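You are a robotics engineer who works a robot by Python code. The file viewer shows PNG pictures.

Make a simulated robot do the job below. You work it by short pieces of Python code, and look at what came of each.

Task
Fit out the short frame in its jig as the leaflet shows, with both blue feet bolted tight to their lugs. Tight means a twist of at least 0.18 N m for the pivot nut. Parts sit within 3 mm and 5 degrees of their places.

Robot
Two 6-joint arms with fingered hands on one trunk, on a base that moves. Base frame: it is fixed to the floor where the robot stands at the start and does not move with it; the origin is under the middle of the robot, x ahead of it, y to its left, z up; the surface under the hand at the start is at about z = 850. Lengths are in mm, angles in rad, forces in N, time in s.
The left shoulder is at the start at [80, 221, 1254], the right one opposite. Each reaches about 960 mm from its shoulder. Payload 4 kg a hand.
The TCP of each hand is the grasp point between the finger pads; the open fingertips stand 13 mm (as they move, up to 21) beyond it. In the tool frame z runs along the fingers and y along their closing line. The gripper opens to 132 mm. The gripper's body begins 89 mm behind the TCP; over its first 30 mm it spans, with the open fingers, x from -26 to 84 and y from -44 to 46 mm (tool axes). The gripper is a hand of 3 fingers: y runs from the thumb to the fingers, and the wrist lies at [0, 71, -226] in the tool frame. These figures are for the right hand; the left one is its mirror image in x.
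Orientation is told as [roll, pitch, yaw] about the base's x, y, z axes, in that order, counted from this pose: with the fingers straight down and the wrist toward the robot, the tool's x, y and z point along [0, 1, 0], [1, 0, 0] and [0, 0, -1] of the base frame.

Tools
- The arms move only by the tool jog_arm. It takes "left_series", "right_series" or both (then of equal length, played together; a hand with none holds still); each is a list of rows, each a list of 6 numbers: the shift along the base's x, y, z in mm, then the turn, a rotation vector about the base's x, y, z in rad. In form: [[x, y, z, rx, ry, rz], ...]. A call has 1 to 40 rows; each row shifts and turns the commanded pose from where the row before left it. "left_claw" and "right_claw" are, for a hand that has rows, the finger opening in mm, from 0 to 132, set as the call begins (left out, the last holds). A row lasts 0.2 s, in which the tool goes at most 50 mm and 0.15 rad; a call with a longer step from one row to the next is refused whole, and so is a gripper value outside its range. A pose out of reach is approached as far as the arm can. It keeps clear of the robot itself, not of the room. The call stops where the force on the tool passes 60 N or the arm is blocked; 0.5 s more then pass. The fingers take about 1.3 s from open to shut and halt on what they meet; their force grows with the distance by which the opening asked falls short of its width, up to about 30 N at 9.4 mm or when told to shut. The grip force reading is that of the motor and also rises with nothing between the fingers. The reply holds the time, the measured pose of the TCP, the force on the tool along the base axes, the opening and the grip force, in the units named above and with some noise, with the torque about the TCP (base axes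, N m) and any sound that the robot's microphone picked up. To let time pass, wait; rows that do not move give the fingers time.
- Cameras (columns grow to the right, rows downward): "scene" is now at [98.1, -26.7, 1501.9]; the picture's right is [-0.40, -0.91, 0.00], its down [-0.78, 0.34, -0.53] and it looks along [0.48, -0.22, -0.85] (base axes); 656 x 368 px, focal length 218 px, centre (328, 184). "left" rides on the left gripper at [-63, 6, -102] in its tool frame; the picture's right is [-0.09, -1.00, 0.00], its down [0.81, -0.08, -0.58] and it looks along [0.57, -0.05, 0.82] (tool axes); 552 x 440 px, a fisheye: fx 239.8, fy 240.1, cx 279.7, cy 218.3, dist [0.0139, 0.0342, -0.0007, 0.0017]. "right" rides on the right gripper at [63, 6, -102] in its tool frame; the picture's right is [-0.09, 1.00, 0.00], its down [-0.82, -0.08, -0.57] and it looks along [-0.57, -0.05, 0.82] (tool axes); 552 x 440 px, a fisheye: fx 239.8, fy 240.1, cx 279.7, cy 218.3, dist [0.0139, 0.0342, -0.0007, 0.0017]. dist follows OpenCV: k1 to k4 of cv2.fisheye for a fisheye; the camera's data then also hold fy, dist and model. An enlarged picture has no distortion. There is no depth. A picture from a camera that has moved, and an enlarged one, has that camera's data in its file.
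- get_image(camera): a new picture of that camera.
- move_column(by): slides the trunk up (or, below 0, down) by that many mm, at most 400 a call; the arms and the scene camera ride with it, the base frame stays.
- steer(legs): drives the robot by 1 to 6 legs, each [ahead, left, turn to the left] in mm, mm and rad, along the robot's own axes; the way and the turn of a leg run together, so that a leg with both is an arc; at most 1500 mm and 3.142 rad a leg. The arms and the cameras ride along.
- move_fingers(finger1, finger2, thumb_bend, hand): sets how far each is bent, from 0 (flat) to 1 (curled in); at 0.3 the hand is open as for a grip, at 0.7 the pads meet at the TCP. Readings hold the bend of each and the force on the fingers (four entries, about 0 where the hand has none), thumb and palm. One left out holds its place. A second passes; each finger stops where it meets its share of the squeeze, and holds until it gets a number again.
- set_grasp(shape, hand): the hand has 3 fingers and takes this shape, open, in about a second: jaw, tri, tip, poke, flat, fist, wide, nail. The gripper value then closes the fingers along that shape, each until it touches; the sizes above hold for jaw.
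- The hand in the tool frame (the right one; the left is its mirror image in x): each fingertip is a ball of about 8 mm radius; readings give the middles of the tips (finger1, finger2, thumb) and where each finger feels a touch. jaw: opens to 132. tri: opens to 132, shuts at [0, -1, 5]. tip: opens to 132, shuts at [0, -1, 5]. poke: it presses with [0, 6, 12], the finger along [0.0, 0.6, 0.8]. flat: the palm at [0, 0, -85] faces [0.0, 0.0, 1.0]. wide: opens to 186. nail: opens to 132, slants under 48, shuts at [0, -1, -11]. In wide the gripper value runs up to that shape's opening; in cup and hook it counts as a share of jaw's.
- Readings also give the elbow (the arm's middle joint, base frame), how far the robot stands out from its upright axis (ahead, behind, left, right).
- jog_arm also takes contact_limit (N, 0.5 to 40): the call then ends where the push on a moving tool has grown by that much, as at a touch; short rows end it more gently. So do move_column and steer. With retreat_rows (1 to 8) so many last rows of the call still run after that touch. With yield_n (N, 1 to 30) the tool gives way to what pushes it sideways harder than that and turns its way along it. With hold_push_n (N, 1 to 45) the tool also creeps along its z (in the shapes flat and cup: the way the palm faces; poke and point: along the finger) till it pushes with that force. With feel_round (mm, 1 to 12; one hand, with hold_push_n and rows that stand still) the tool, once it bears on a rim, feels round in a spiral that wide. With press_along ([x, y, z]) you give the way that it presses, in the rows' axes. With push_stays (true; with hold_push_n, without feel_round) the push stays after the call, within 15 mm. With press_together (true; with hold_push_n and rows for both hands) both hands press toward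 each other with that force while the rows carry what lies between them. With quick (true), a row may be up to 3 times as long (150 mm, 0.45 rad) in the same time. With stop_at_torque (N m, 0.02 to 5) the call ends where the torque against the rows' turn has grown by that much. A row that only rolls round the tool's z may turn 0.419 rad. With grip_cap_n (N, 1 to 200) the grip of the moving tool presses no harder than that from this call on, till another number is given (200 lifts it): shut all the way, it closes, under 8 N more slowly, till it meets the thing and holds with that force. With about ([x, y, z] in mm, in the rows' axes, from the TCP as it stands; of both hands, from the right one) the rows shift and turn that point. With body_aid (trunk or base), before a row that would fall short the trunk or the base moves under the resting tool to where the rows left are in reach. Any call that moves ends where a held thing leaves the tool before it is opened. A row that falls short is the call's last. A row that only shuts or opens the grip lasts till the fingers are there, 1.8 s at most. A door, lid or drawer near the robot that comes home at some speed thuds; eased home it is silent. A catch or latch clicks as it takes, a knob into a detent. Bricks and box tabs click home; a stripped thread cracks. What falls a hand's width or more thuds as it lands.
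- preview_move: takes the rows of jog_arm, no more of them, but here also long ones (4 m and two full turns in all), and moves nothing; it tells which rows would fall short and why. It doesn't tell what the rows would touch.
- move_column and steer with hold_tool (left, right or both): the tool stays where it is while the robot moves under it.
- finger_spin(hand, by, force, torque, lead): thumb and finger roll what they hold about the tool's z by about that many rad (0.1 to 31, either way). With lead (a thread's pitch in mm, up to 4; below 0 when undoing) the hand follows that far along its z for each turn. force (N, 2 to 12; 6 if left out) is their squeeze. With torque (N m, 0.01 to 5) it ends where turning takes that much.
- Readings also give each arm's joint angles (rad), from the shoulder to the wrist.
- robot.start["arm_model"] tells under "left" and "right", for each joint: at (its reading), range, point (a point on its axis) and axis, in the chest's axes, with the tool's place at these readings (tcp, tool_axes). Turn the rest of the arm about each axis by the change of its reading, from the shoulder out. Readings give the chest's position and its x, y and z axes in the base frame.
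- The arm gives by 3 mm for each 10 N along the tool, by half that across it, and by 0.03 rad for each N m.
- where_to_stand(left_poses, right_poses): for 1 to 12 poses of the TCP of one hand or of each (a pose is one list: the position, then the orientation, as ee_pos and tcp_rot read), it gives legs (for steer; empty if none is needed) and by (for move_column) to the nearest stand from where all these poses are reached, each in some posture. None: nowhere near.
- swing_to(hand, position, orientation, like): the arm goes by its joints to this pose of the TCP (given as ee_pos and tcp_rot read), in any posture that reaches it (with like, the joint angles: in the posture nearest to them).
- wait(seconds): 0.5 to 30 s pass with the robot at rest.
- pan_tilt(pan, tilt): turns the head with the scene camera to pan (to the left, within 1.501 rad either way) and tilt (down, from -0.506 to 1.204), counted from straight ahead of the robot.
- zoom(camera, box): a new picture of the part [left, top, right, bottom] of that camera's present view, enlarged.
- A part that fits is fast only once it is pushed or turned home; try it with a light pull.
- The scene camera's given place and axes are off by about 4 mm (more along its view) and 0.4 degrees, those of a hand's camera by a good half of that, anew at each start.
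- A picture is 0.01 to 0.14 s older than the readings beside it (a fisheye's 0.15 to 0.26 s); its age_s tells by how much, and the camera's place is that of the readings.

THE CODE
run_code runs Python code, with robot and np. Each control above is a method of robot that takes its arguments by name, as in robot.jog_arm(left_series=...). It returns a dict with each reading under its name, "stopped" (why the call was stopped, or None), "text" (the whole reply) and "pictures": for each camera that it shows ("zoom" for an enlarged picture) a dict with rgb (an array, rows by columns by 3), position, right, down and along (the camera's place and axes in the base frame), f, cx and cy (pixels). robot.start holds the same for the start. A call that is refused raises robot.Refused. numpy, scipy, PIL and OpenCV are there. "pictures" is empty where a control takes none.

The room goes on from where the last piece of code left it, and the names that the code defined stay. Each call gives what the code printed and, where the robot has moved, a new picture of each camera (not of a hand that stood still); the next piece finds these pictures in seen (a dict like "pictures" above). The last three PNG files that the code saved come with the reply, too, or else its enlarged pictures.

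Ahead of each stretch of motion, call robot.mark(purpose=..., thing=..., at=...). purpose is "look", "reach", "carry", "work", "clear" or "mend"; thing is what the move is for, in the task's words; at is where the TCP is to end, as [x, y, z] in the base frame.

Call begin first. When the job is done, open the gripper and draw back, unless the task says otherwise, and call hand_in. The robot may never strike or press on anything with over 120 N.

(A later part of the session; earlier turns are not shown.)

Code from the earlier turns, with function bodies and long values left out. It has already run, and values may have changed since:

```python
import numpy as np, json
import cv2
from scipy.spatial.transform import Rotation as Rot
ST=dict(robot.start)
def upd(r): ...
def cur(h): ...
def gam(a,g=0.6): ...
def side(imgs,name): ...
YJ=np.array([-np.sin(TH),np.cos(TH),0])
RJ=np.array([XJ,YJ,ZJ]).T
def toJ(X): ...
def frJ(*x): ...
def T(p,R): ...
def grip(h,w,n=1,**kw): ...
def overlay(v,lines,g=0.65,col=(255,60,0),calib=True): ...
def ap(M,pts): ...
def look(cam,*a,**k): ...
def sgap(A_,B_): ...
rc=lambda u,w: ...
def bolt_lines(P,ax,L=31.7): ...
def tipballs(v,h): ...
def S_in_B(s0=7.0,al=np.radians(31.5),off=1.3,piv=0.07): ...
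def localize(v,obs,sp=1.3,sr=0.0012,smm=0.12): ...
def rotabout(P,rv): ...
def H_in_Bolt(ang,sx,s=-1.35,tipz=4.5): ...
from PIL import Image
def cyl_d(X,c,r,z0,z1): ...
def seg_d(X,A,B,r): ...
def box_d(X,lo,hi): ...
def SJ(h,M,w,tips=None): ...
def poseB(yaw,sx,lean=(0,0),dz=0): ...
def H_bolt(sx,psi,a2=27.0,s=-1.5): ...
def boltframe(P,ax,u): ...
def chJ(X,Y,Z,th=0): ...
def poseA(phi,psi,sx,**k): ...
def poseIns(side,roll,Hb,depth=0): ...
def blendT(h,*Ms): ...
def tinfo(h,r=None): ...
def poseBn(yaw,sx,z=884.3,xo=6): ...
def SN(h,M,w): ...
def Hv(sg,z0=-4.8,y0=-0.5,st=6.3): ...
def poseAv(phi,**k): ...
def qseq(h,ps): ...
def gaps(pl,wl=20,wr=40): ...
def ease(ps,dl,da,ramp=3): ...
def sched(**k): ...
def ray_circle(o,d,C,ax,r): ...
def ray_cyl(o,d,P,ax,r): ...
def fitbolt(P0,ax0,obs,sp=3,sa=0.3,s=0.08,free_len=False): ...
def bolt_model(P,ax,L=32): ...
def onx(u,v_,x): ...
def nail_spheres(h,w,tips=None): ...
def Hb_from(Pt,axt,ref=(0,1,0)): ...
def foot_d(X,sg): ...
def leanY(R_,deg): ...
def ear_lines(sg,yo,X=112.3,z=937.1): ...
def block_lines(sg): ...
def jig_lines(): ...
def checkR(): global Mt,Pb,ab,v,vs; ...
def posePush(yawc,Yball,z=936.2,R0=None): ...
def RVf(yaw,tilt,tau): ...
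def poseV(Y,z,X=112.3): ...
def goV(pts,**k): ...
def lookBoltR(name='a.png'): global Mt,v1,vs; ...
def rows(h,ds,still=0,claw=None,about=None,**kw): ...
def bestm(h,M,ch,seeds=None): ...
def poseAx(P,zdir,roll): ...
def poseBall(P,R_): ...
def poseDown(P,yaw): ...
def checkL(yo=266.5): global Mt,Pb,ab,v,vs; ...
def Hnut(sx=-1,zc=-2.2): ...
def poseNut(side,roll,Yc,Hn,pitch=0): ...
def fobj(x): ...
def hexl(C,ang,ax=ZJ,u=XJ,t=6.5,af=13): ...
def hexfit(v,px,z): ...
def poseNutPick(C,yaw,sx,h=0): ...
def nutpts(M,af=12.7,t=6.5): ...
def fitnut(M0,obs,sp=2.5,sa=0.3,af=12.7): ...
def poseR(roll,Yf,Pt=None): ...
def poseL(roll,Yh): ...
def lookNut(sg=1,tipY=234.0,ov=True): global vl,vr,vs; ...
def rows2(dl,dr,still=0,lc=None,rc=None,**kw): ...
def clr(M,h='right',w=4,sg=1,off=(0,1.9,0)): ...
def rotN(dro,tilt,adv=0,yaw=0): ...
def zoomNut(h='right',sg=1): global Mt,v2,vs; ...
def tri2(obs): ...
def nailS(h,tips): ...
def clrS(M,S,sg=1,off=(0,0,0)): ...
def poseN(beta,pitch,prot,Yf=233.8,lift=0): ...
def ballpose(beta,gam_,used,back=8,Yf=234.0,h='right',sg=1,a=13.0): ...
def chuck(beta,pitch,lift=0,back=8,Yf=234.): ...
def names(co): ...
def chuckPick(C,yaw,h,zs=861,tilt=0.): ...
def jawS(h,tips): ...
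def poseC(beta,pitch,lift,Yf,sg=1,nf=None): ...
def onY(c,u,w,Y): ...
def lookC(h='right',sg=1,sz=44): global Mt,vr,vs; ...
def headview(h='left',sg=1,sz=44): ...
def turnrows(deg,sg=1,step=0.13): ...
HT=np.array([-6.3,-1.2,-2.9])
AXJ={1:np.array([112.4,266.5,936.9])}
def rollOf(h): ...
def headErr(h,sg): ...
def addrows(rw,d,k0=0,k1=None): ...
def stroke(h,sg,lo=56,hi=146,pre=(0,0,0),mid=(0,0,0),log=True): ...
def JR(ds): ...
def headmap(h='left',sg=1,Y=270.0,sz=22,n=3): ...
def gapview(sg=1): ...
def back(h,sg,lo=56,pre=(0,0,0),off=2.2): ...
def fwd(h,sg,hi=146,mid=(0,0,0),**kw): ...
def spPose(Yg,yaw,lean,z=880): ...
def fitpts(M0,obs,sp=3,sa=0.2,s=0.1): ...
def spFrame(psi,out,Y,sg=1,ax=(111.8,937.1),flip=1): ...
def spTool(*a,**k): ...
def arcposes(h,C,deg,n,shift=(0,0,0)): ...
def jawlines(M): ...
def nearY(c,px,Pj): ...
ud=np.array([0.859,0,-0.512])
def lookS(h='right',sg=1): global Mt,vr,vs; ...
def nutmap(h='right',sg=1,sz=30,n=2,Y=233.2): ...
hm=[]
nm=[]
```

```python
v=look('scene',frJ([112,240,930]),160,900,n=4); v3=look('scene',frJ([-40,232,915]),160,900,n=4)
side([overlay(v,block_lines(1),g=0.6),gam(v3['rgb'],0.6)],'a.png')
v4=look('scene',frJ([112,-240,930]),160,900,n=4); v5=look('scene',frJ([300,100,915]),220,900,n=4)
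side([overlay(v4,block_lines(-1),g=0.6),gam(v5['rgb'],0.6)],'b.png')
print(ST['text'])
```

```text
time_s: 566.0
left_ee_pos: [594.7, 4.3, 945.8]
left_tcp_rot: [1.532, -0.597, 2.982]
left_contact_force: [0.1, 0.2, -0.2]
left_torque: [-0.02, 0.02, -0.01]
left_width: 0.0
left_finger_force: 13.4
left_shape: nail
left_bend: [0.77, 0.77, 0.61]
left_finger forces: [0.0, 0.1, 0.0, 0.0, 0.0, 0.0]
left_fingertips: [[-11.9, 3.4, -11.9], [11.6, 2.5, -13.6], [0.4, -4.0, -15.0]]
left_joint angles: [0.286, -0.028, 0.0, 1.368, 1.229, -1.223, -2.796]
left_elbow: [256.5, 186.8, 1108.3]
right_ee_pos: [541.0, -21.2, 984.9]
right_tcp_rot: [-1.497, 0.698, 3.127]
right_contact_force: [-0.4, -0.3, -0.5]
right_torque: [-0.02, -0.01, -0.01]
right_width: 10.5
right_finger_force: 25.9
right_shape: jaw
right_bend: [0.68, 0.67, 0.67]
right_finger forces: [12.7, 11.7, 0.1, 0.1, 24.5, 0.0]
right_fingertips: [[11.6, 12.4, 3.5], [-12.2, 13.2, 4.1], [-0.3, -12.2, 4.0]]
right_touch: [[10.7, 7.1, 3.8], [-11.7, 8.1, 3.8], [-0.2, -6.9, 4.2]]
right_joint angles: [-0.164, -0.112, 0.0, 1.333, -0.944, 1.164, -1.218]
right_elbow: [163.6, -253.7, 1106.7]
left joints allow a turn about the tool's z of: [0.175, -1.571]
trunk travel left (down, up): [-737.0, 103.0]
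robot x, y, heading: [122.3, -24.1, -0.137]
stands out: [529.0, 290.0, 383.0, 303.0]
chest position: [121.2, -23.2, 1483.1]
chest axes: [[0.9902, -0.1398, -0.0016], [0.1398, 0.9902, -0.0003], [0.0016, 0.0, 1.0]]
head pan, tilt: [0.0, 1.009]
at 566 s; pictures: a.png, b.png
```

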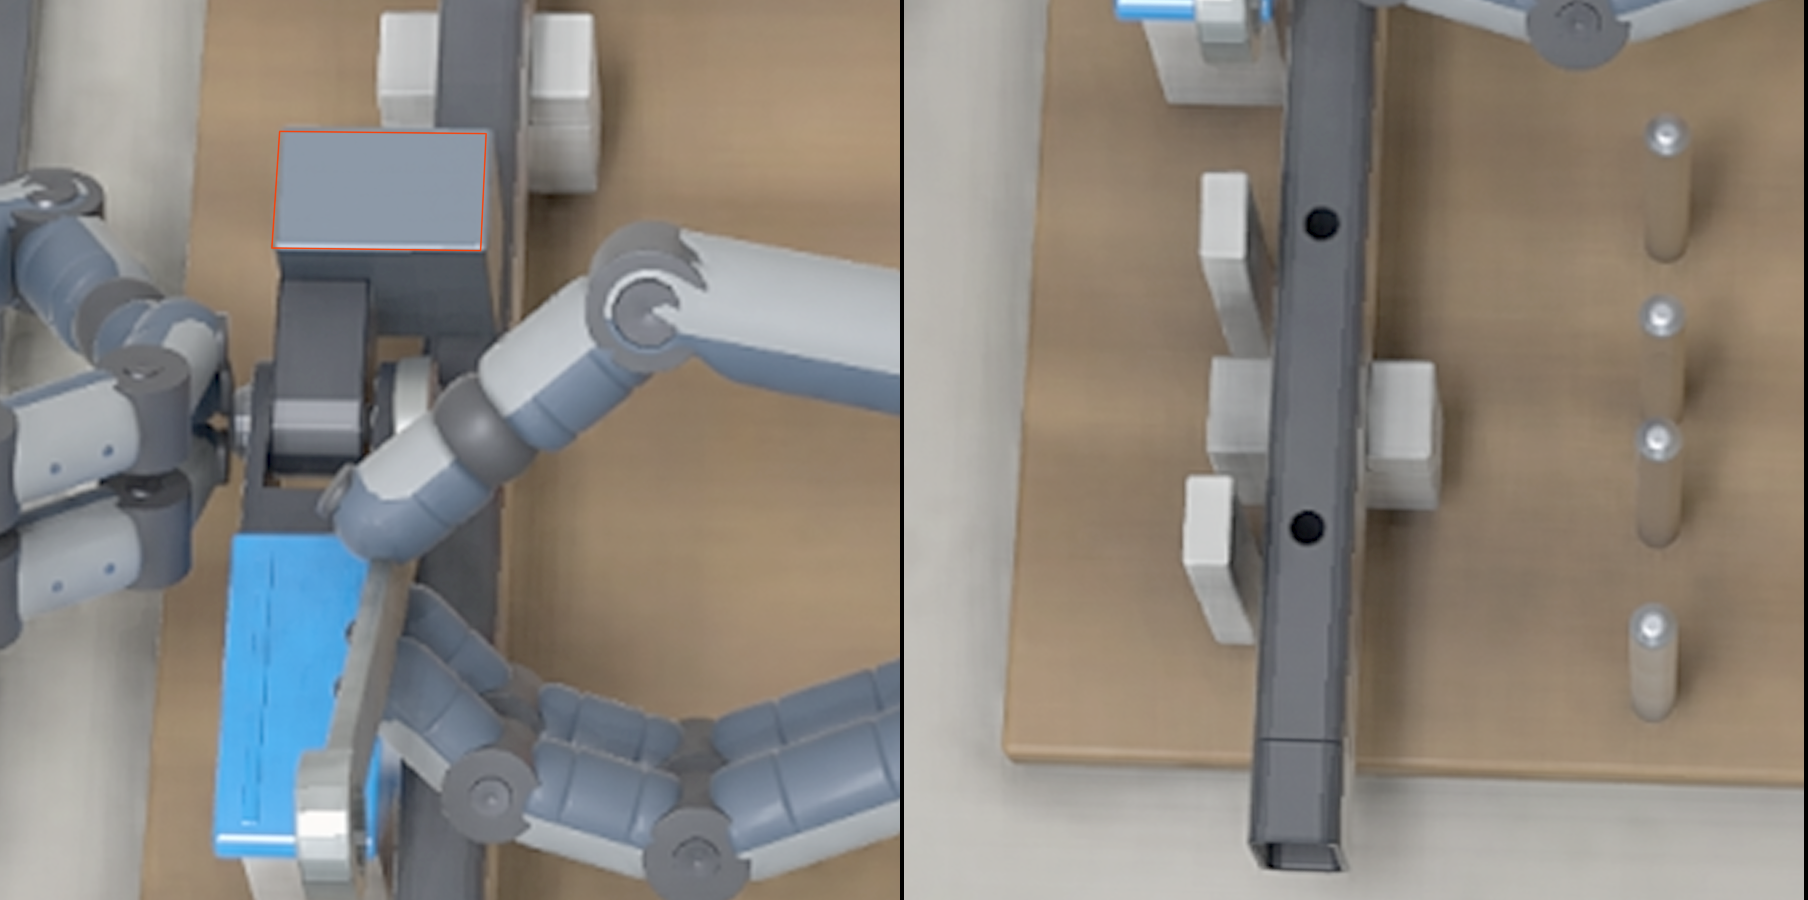

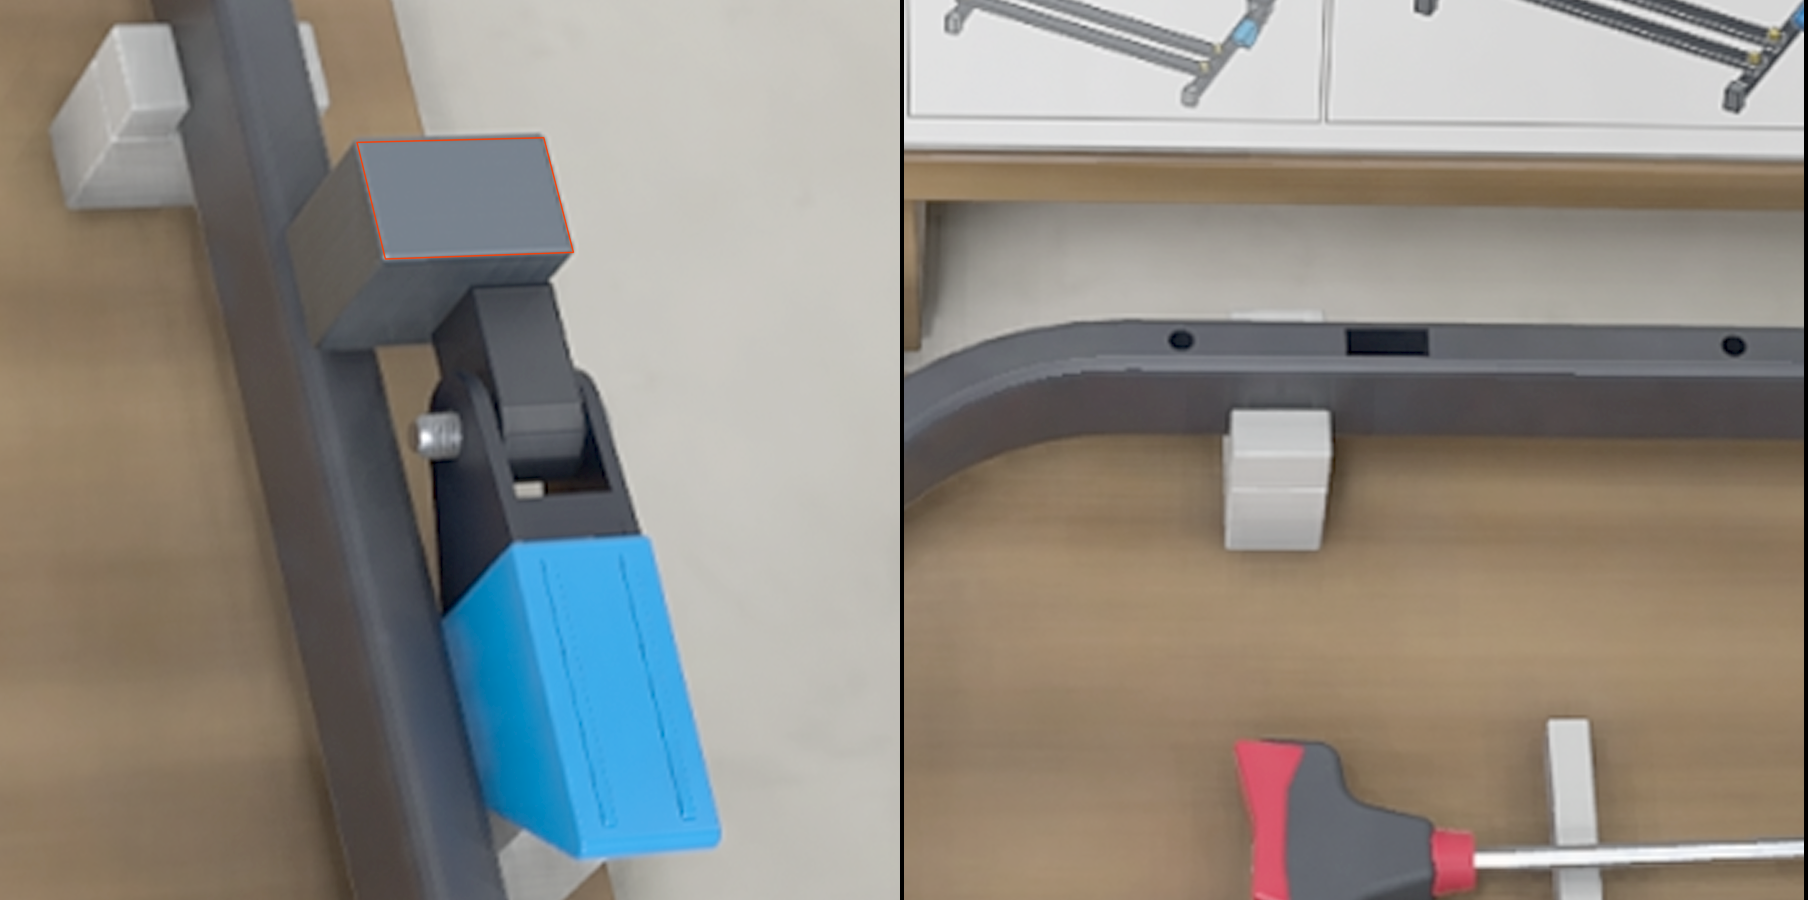

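```python
AXJ[1]=np.array([112.3,266.2,937.8])
e=headErr('left',1); print(e)
r=rows('left',[(0,0,0),(e[0]*0.9,0,e[2]*0.9)],claw=9)
r=rows('left',[(0,e[1],0)],still=1); print(headErr('left',1))
r=grip('left',0,n=2,grip_cap_n=13)
h0=headmap(n=2)
NAX=frJ([112.6,236,935.8])
def spTorque(h='right',ax=None,n=1):
    out=[]
    for k in range(n):
        r=robot.wait(seconds=0.5); upd(r); ax_=NAX if ax is None else ax
        out.append((np.array(r[h+'_torque'])+np.cross(np.array(r[h+'_ee_pos'])-ax_,r[h+'_contact_force'])/1000)@YJ)
    return np.round(out,3),(RJ.T@r[h+'_contact_force']).round(2)
robot.mark(purpose='work',thing='left pivot nut (tighten with spanner)',at=frJ([128,230,1006]).round(0).tolist())
r=rows('right',[(0,0,0,0,0.025,0)]*20,about=NAX,contact_limit=2.5,still=2)
def axT(r,h='right',ax=None):
    F=np.array(r.get(h+'_mean force',r[h+'_contact_force'])); return float((np.array(r[h+'_torque'])+np.cross(np.array(r[h+'_ee_pos'])-(NAX if ax is None else ax),F)/1000)@YJ),(RJ.T@F).round(2)
print(axT(r),'left',r['left_finger forces'],RJ.T@r['left_torque'],rollOf('right'))
side([h0,headmap(n=2),nutmap(),gapview()[:,:600]],'a.png')
```

```text
[ 2.21 -1.34 -1.63]
t=567.4 stop=None
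 left J[114.7, 266.7, 944.0] F(J)[-0.3, -0.8, 0.1] T(J)[-0.03, -0.02, 0.0] w 9.2 gf 0.2 q [0.29, -0.02, 1.35, 1.24, -1.22, -2.81]
t=568.0 stop=None
 left J[114.7, 264.7, 943.8] F(J)[0.1, 0.7, 1.2] T(J)[0.01, 0.01, -0.01] w 9.0 gf 0.1 q [0.28, -0.02, 1.35, 1.24, -1.22, -2.81]
[-0.06 -1.74  0.21]
t=569.3 stop=None
 left J[114.7, 264.6, 944.1] F(J)[0.6, 2.3, 0.3] T(J)[0.01, -0.03, 0.01] w 0.0 gf 11.6 q [0.28, -0.02, 1.35, 1.24, -1.22, -2.81]
  tips [[-11.9, 3.9, -13.0], [11.7, 3.2, -14.0], [0.4, -4.8, -15.2]] forces [0.1, 0.0, 0.1, 0.0, 0.0, 0.0]
t=574.1 stop=None
 right J[91.0, 232.0, 1005.4] F(J)[0.9, -0.3, -0.3] T(J)[-0.01, -0.06, -0.03] w 10.4 gf 25.9 q [-0.15, -0.11, 1.45, -1.21, 0.9, -0.57]
(-0.07266219888191175, array([ 0.22,  0.  , -1.2 ])) left [0.1, 0.1, 0.0, 0.0, 0.0, 0.0] [ 0.03  0.02 -0.02] -168.19413022737365
at 574 s; pictures: scene, right, a.png
```

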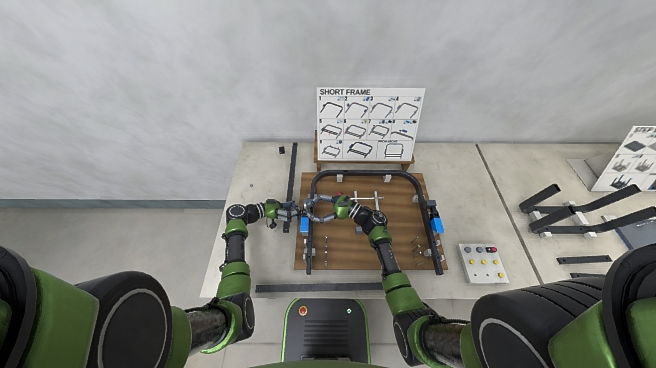

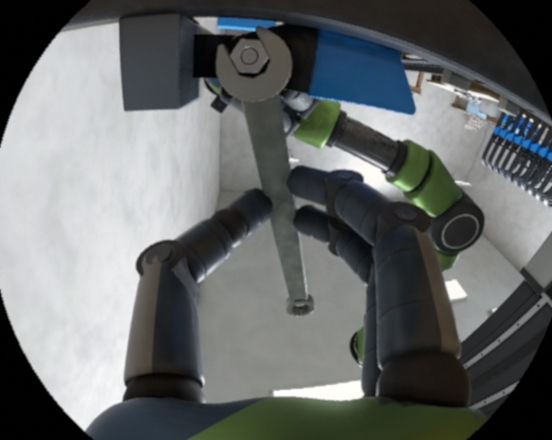

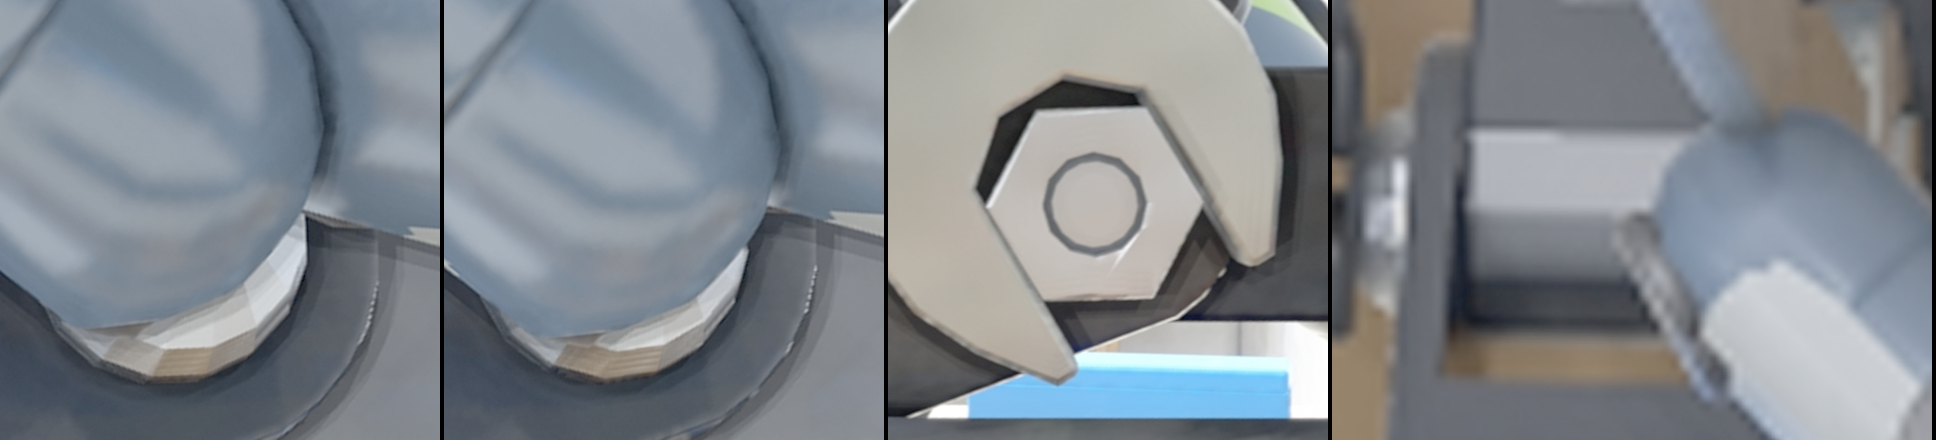

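```python
robot.mark(purpose='mend',thing='left bolt head (hold it)',at=frJ([115,262.5,944]).round(0).tolist())
r=rows('left',[(0,0,0),(0,0,0)],claw=7)
r=rows('left',[(0,-1,0)]*5,contact_limit=3); print(headErr('left',1),r['left_finger forces'],[l for l in r['text'].split('\n') if 'left_touch' in l])
h0=headmap(n=2)
r=grip('left',0,n=2,grip_cap_n=14,hold_push_n=4); print(headErr('left',1),[l for l in r['text'].split('\n') if 'left_touch' in l])
side([h0,headmap(n=2),gapview()[:,:600]],'a.png')
```

```text
t=575.2 stop=None
 left J[114.6, 264.2, 944.1] F(J)[0.6, -0.3, -0.2] T(J)[0.01, -0.03, -0.01] w 7.5 gf 0.0 q [0.28, -0.02, 1.35, 1.24, -1.22, -2.81]
t=576.6 stop=stopped in row 4 (left hand): the force on the tool changed by as much as was asked; the commanded pose now lies on the row's line, as far along as the tool got
 left J[115.4, 263.3, 944.8] F(J)[0.5, 1.4, -0.9] T(J)[0.05, 0.01, 0.02] w 6.8 gf 0.0 q [0.28, -0.02, 1.36, 1.24, -1.22, -2.81]
  >> stopped in row 4 (left hand): the force on the tool changed by as much as was asked; the commanded pose now lies on the row's line, as far along as the tool got
[-0.87 -0.2  -0.92] [0.0, 0.1, 0.1, 0.1, 1.7, 0.0] ['left_touch: [-, -, [-2.4, -10.1, -2.0]]']
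t=577.6 stop=None
 left J[115.9, 263.9, 944.1] F(J)[0.4, 2.6, 1.4] T(J)[0.06, 0.03, -0.08] w 1.2 gf 5.6 q [0.28, -0.02, 1.35, 1.24, -1.21, -2.81]
  tips [[-11.6, 10.1, -11.4], [11.7, 5.6, -11.4], [-0.1, -8.9, -12.8]] forces [5.8, 0.0, 0.0, 0.1, 5.2, 0.1]
[-1.2  -0.78 -0.1 ] ['left_touch: [[-11.7, 4.8, -3.1], -, [-5.1, -6.3, -2.0]]']
at 578 s; pictures: scene, a.png
```

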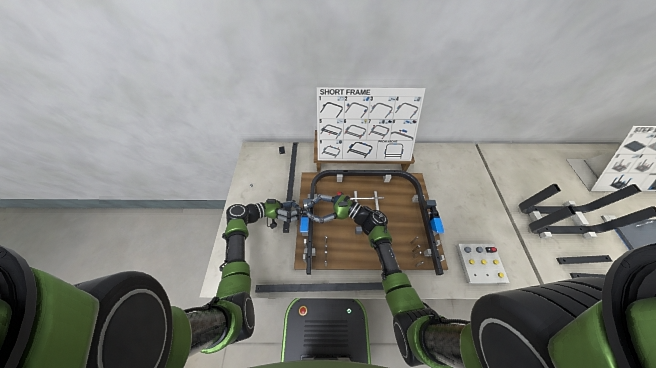

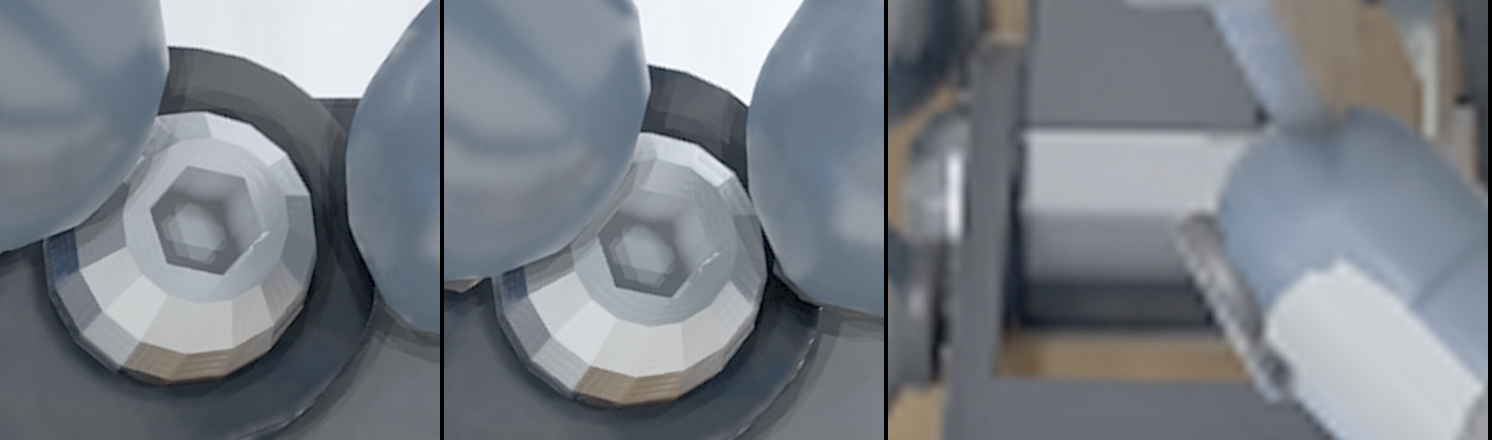

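```python
robot.mark(purpose='work',thing='left pivot nut (tighten with spanner)',at=frJ([122,232,1007]).round(0).tolist())
h0=headmap(n=2)
r=rows('right',[(0,0,0,0,0.03,0)]*14,about=NAX,contact_limit=2.5,still=3)
print(axT(r),'left',r['left_finger forces'],RJ.T@r['left_torque'],rollOf('right'))
print(spTorque(n=2))
side([h0,headmap(n=2),nutmap(),gapview()[:,:600]],'a.png')
```

```text
t=581.2 stop=None
 right J[121.7, 230.8, 1006.1] F(J)[0.6, 0.1, -0.8] T(J)[0.0, -0.08, -0.02] w 10.4 gf 25.9 q [-0.14, -0.05, 1.45, -1.56, 0.83, 0.06]
(-0.005157853706807271, array([ 0.96, -0.41, -0.89])) left [3.8, 0.0, 0.0, 0.0, 4.9, 0.0] [0.04 0.01 0.02] 167.84990436151406
(array([ 0.07, -0.02]), array([ 0.68,  0.2 , -1.5 ]))
at 582 s; pictures: scene, right, a.png
```

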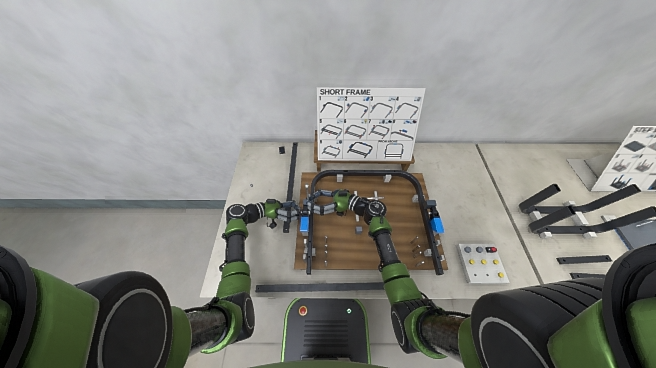

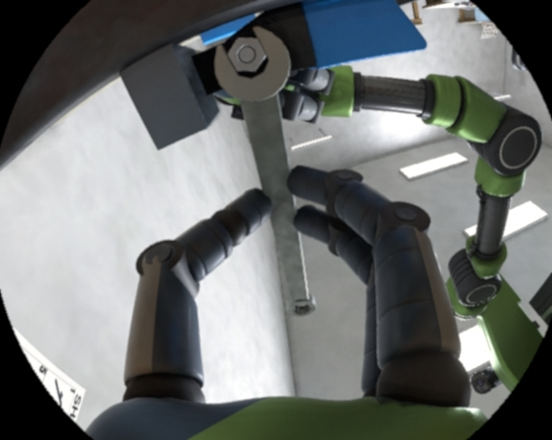

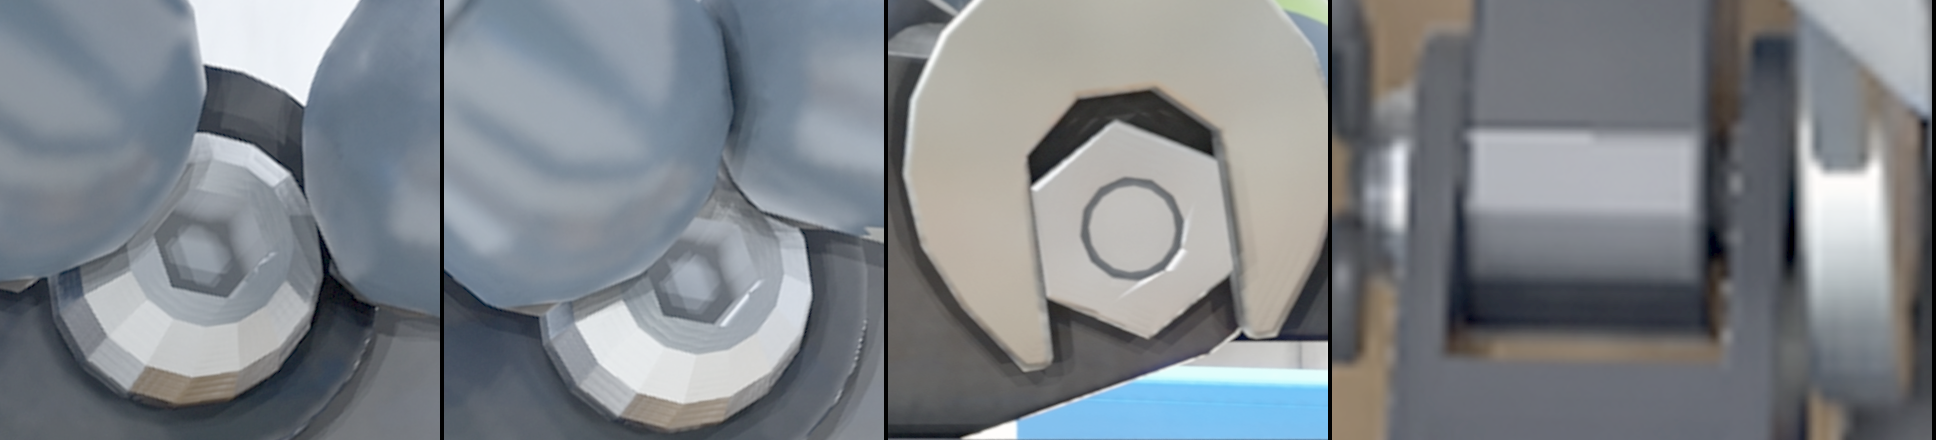

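```python
def fwd2(h,sg,hi=146,mid=(0,0,0),push=3,cap=12,**kw):
    o='right' if h=='left' else 'left'; hp=ap(T(*cur(h)),[HT*[sg,1,1]])[0]
    e0=headErr(h,sg); e=np.clip(e0,-3,3)*[0.8,1,0.8]
    r=robot.jog_arm(**{h+'_series':JR([tuple(e)+(0,0,0)]+[(0,-sg*0.9,0,0,0,0)]*3)},contact_limit=2.5); upd(r); e1=headErr(h,sg)
    hp=ap(T(*cur(h)),[HT*[sg,1,1]])[0]
    r=robot.jog_arm(**{h+'_series':JR([(0,0,0,0,0,0)]*2+addrows(turnrows(hi-rollOf(h),1,0.145),mid)),h+'_claw':0},about=(hp-cur(h)[0]).round(2).tolist(),hold_push_n=push,grip_cap_n=cap,**kw); upd(r)
    print('t %.1f stop %s err %s %s end %s roll %.0f F %s T %.2f fing %s thumb y %.1f| other F %s'%(r['time_s'],r['stopped'],e0.round(1),e1.round(1),headErr(h,sg).round(1),rollOf(h),(RJ.T@r[h+'_contact_force']).round(1),(RJ.T@r[h+'_torque'])[1],np.array(r[h+'_finger forces'])[[0,1,4]],r[h+'_fingertips'][2][1],(RJ.T@r[o+'_contact_force']).round(1)))
    return r
def back2(h,sg,lo=56,pre=(0,0,0),off=1.6,w=7):
    hp=ap(T(*cur(h)),[HT*[sg,1,1]])[0]
    rw=[(0,sg*off*0.5,0,0,0,0),(0,sg*off*0.5,0,0,0,0)]+addrows(turnrows(lo-rollOf(h),1,0.28),pre)+[(0,0,0,0,0,0)]
    r=robot.jog_arm(**{h+'_series':JR(rw),h+'_claw':w},about=(hp-cur(h)[0]).round(2).tolist(),quick=True); upd(r); return r
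AXJ[1]=np.array([112.3,266.5,937.0])
robot.mark(purpose='work',thing='left bolt (turn it into the nut)',at=frJ([115,263,944]).round(0).tolist())
hm=[]
r=back2('left',1,pre=(0,0,-1.0)); hm.append(headmap(n=1))
r=fwd2('left',1,mid=(0,0,0.8)); hm.append(headmap(n=1))
side(hm+[nutmap(),gapview()[:,:600]],'a.png'); print(axT(r))
```

```text
t 591.0 stop None err [ 0.  -0.3 -0.2] [-0.5  0.3  0.8] end [-1.9  2.8 -1.4] roll 146 F [ 1.9  2.1 -1.6] T 0.02 fing [7.1 0.1 8.7] thumb y -11.1| other F [-0.2 -0.4 -0.3]
(-0.00425401064900653, array([-0.24, -0.44, -0.3 ]))
at 591 s; pictures: scene, left, a.png
```

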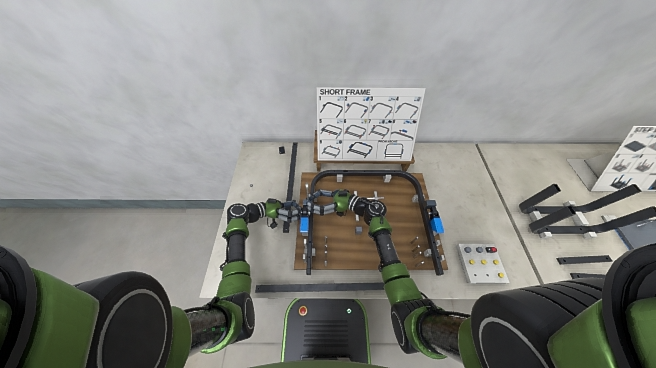

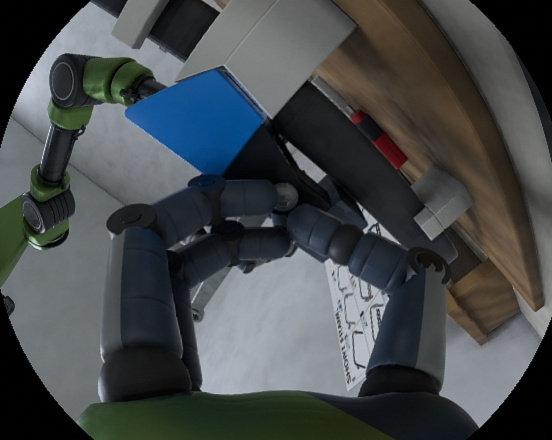

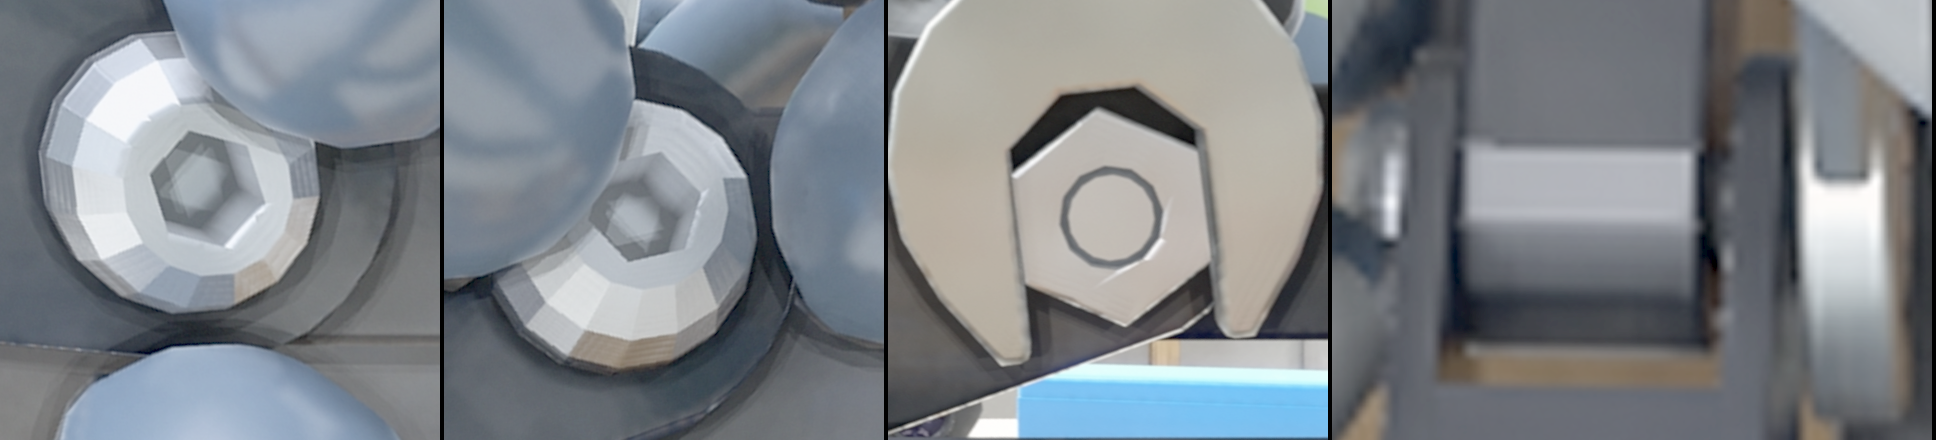

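```python
NAX=frJ([112.6,236,937.0])
h0=headmap(n=2)
r=rows('right',[(0,0,0,0,0.03,0)]*12,about=NAX,contact_limit=2.5,still=3)
print(axT(r),'left',r['left_finger forces'],RJ.T@r['left_torque'],rollOf('right'))
side([h0,headmap(n=2),nutmap(),gapview()[:,:600]],'a.png')
v=look('scene',frJ([112,238,937]),36,900,n=10); Image.fromarray(gam(v['rgb'],0.5)).save('b.png')
```

```text
t=594.2 stop=None
 right J[146.1, 230.5, 999.0] F(J)[-0.3, -0.2, -1.6] T(J)[-0.01, -0.02, -0.01] w 10.4 gf 26.5 q [-0.13, 0.02, 1.41, -1.84, 0.9, 0.55]
(-0.0006548352402246528, array([-0.08, -0.15, -0.76])) left [7.1, 0.0, 0.1, 0.0, 9.3, 0.0] [0.02 0.   0.04] 147.3878110148501
at 594 s; pictures: scene, right, a.png, b.png
```

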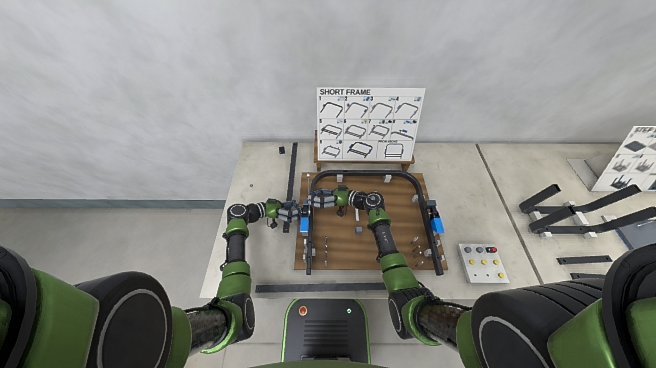

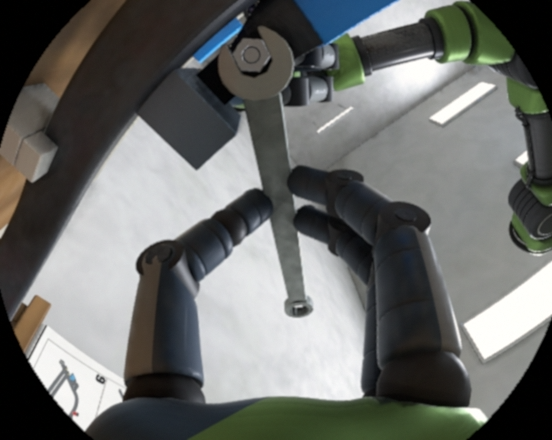

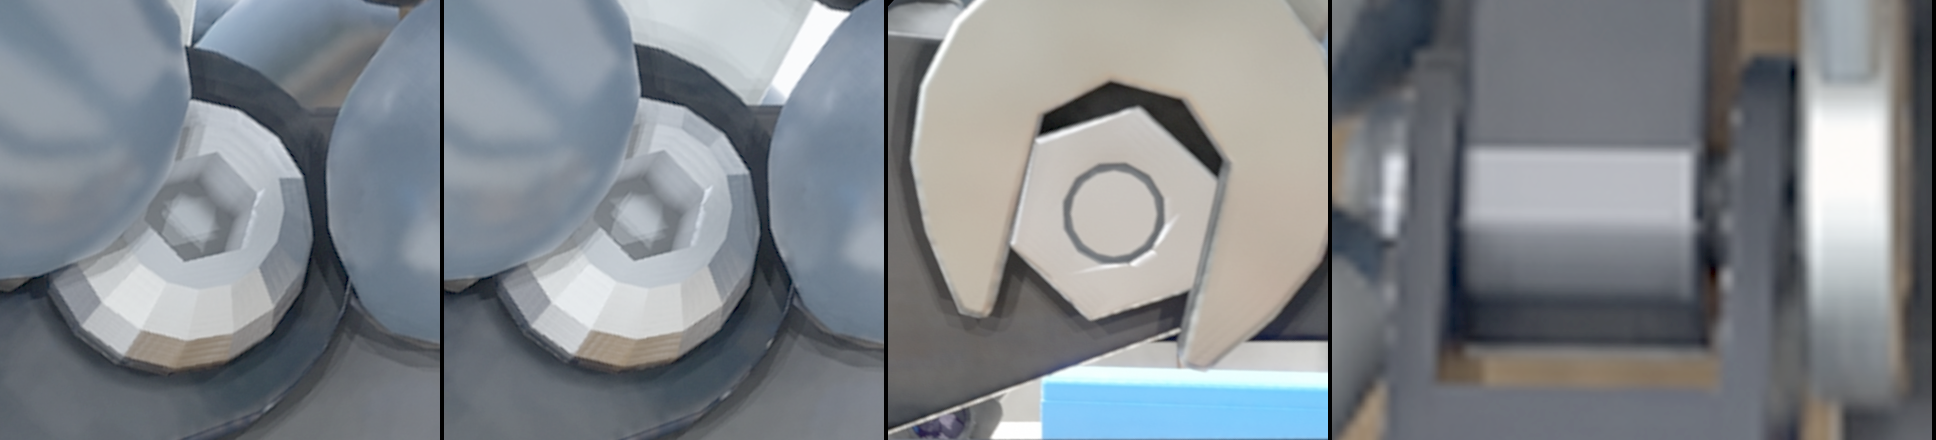

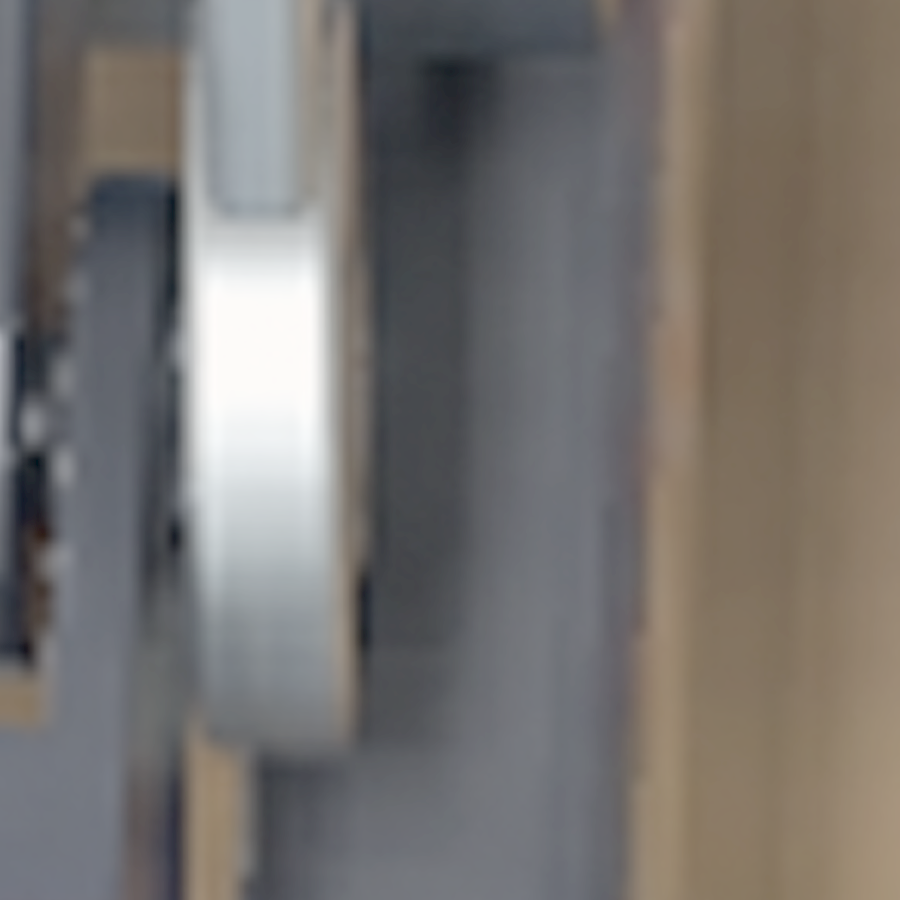

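```python
def seatHand(h,sg,tol=0.45):
    for k in range(3):
        e=headErr(h,sg)
        if k and abs(e[1])<tol and np.hypot(e[0],e[2])<1.1: break
        r=robot.jog_arm(**{h+'_series':JR([tuple(np.clip(e,-3,3)*[0.8,1,0.8])+(0,0,0)])}); upd(r)
    return headErr(h,sg)
def fwd3(h,sg,hi=146,mid=(0,0,0),cap=12,other=0,**kw):
    o='right' if h=='left' else 'left'; e1=seatHand(h,sg); hp=ap(T(*cur(h)),[HT*[sg,1,1]])[0]
    rw=[(0,0,0,0,0,0)]*2+addrows(turnrows(hi-rollOf(h),1,0.145),mid)
    a={h+'_series':JR(rw),h+'_claw':0}; ab=hp-cur(h)[0]
    if other:
        k=other/(hi-rollOf(h)); rw2=[(0,0,0,0,x[4]*k,0) for x in rw]
        # the other hand turns about its own reading of the axis
        if h=='left': ab=NAX-cur('right')[0]; d=hp-NAX
        else: d=NAX-hp
        out=[]; d=d*1.
        for x in (rw if h=='left' else rw2):
            D=Rot.from_rotvec(YJ*x[4]).as_matrix(); out.append(tuple(np.array(x[:3])+RJ.T@(d-D@d))+tuple(x[3:])); d=D@d if False else d
        a['left_series']=JR(out); a['right_series']=JR(rw2 if h=='left' else rw)
    r=robot.jog_arm(**a,about=ab.round(2).tolist(),grip_cap_n=cap,**kw) if not other else robot.jog_arm(**a,about=ab.round(2).tolist(),**kw); upd(r)
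    print('t %.1f stop %s err %s end %s roll %.0f F %s T %.2f fing %s thumb y %.1f| other F %s'%(r['time_s'],r['stopped'],e1.round(1),headErr(h,sg).round(1),rollOf(h),(RJ.T@r[h+'_contact_force']).round(1),(RJ.T@r[h+'_torque'])[1],np.array(r[h+'_finger forces'])[[0,1,4]],r[h+'_fingertips'][2][1],(RJ.T@r[o+'_contact_force']).round(1)))
    return r
AXJ[1]=np.array([112.3,266.4,937.0])
print(toJ(ap(T(*cur('left')),[HT])[0]),toJ(NAX))
hm=[]
r=back2('left',1,pre=(0,0,-1.0),off=4.0,w=8); hm.append(headmap(n=1))
r=fwd3('left',1,mid=(0,0,0.8),other=62); hm.append(headmap(n=1))
side(hm+[nutmap(),gapview()[:,:600]],'a.png'); print(axT(r),rollOf('right'),r['right_finger forces'])
```

```text
[114.65 263.37 938.72] [112.6 236.  937. ]
t 602.1 stop None err [ 0.4 -0.7  0.6] end [-0.8  0.3 -0.6] roll 146 F [ 0.6  4.2 -0.8] T -0.01 fing [ 7.2  0.1 11.8] thumb y -8.5| other F [0.3 0.8 0.6]
(-0.02916307346417449, array([0.28, 0.85, 0.6 ])) -150.9087712555434 [12.9, 12.1, 0.0, 0.0, 24.8, 0.0]
at 602 s; pictures: scene, right, a.png
```

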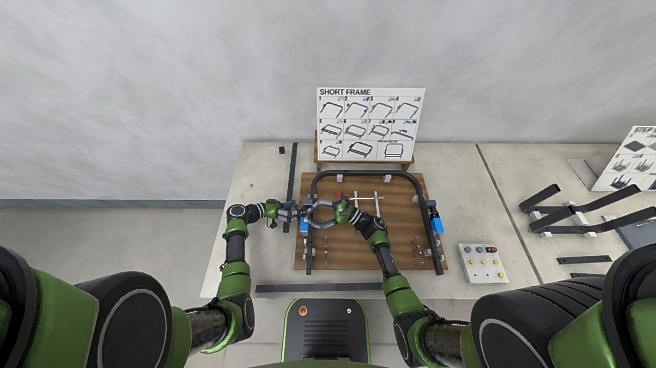

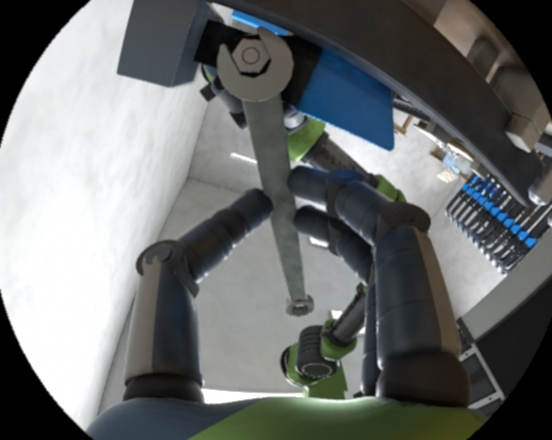

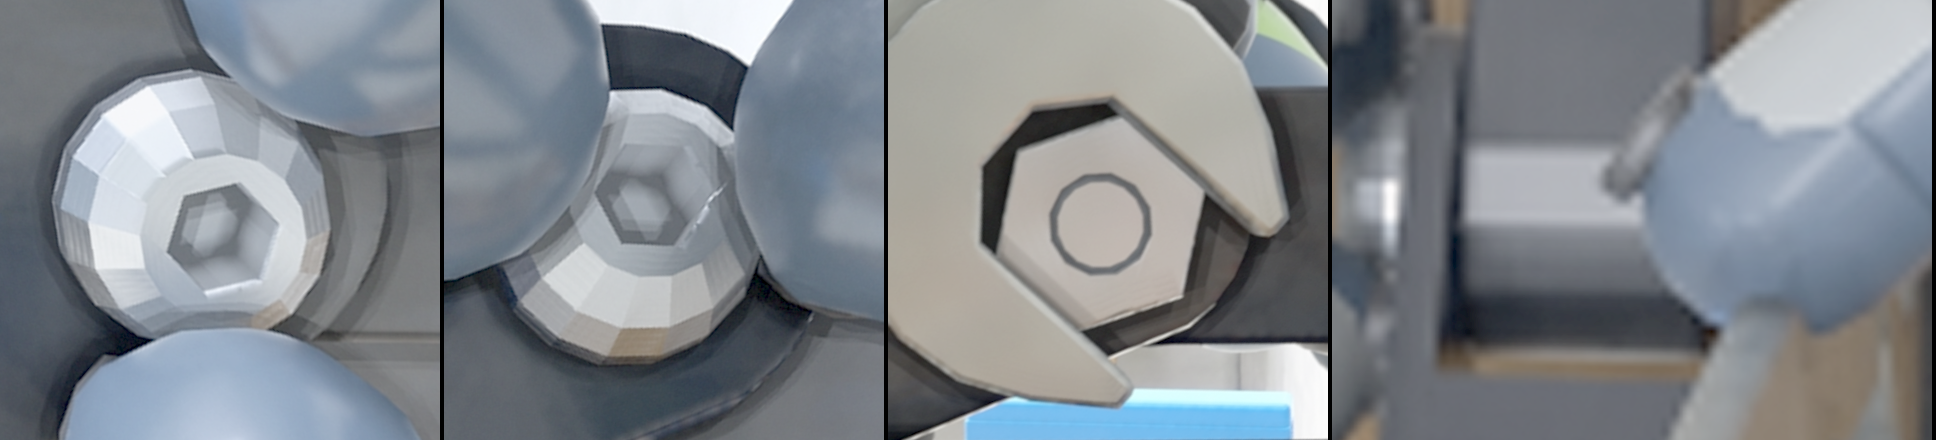

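```python
AXJ[1]=np.array([112.3,266.6,937.0])
hm=[];nm=[]
for k in range(2):
    r=back2('left',1,pre=(0,0,-1.0),off=1.8,w=8); hm.append(headmap(n=1))
    r=fwd3('left',1,mid=(0,0.3,0.8),yield_n=1.5); hm.append(headmap(n=1)); nm.append(nutmap())
side(hm,'a.png'); side(nm+[gapview()[:,:600]],'b.png')
```

```text
t 608.5 stop stopped in row 7 (left hand): the held thing left the tool; the commanded pose is now the measured one err [ 0.2 -0.1  0.4] end [-0.6 -2.2  0.7] roll 73 F [-1.3  1.7  0. ] T 0.02 fing [0. 0. 0.] thumb y -3.8| other F [-0.3 -0.2 -0.9]
t 616.7 stop stopped in row 14 (left hand): the held thing left the tool; the commanded pose is now the measured one err [-0.9 -0.3 -1.1] end [ 1.4 -2.3 -0.2] roll 147 F [ 0.5  0.4 -1.3] T 0.02 fing [0.1 0.  0. ] thumb y -5.2| other F [ 0.7  0.3 -0.6]
at 617 s; pictures: scene, a.png, b.png
```

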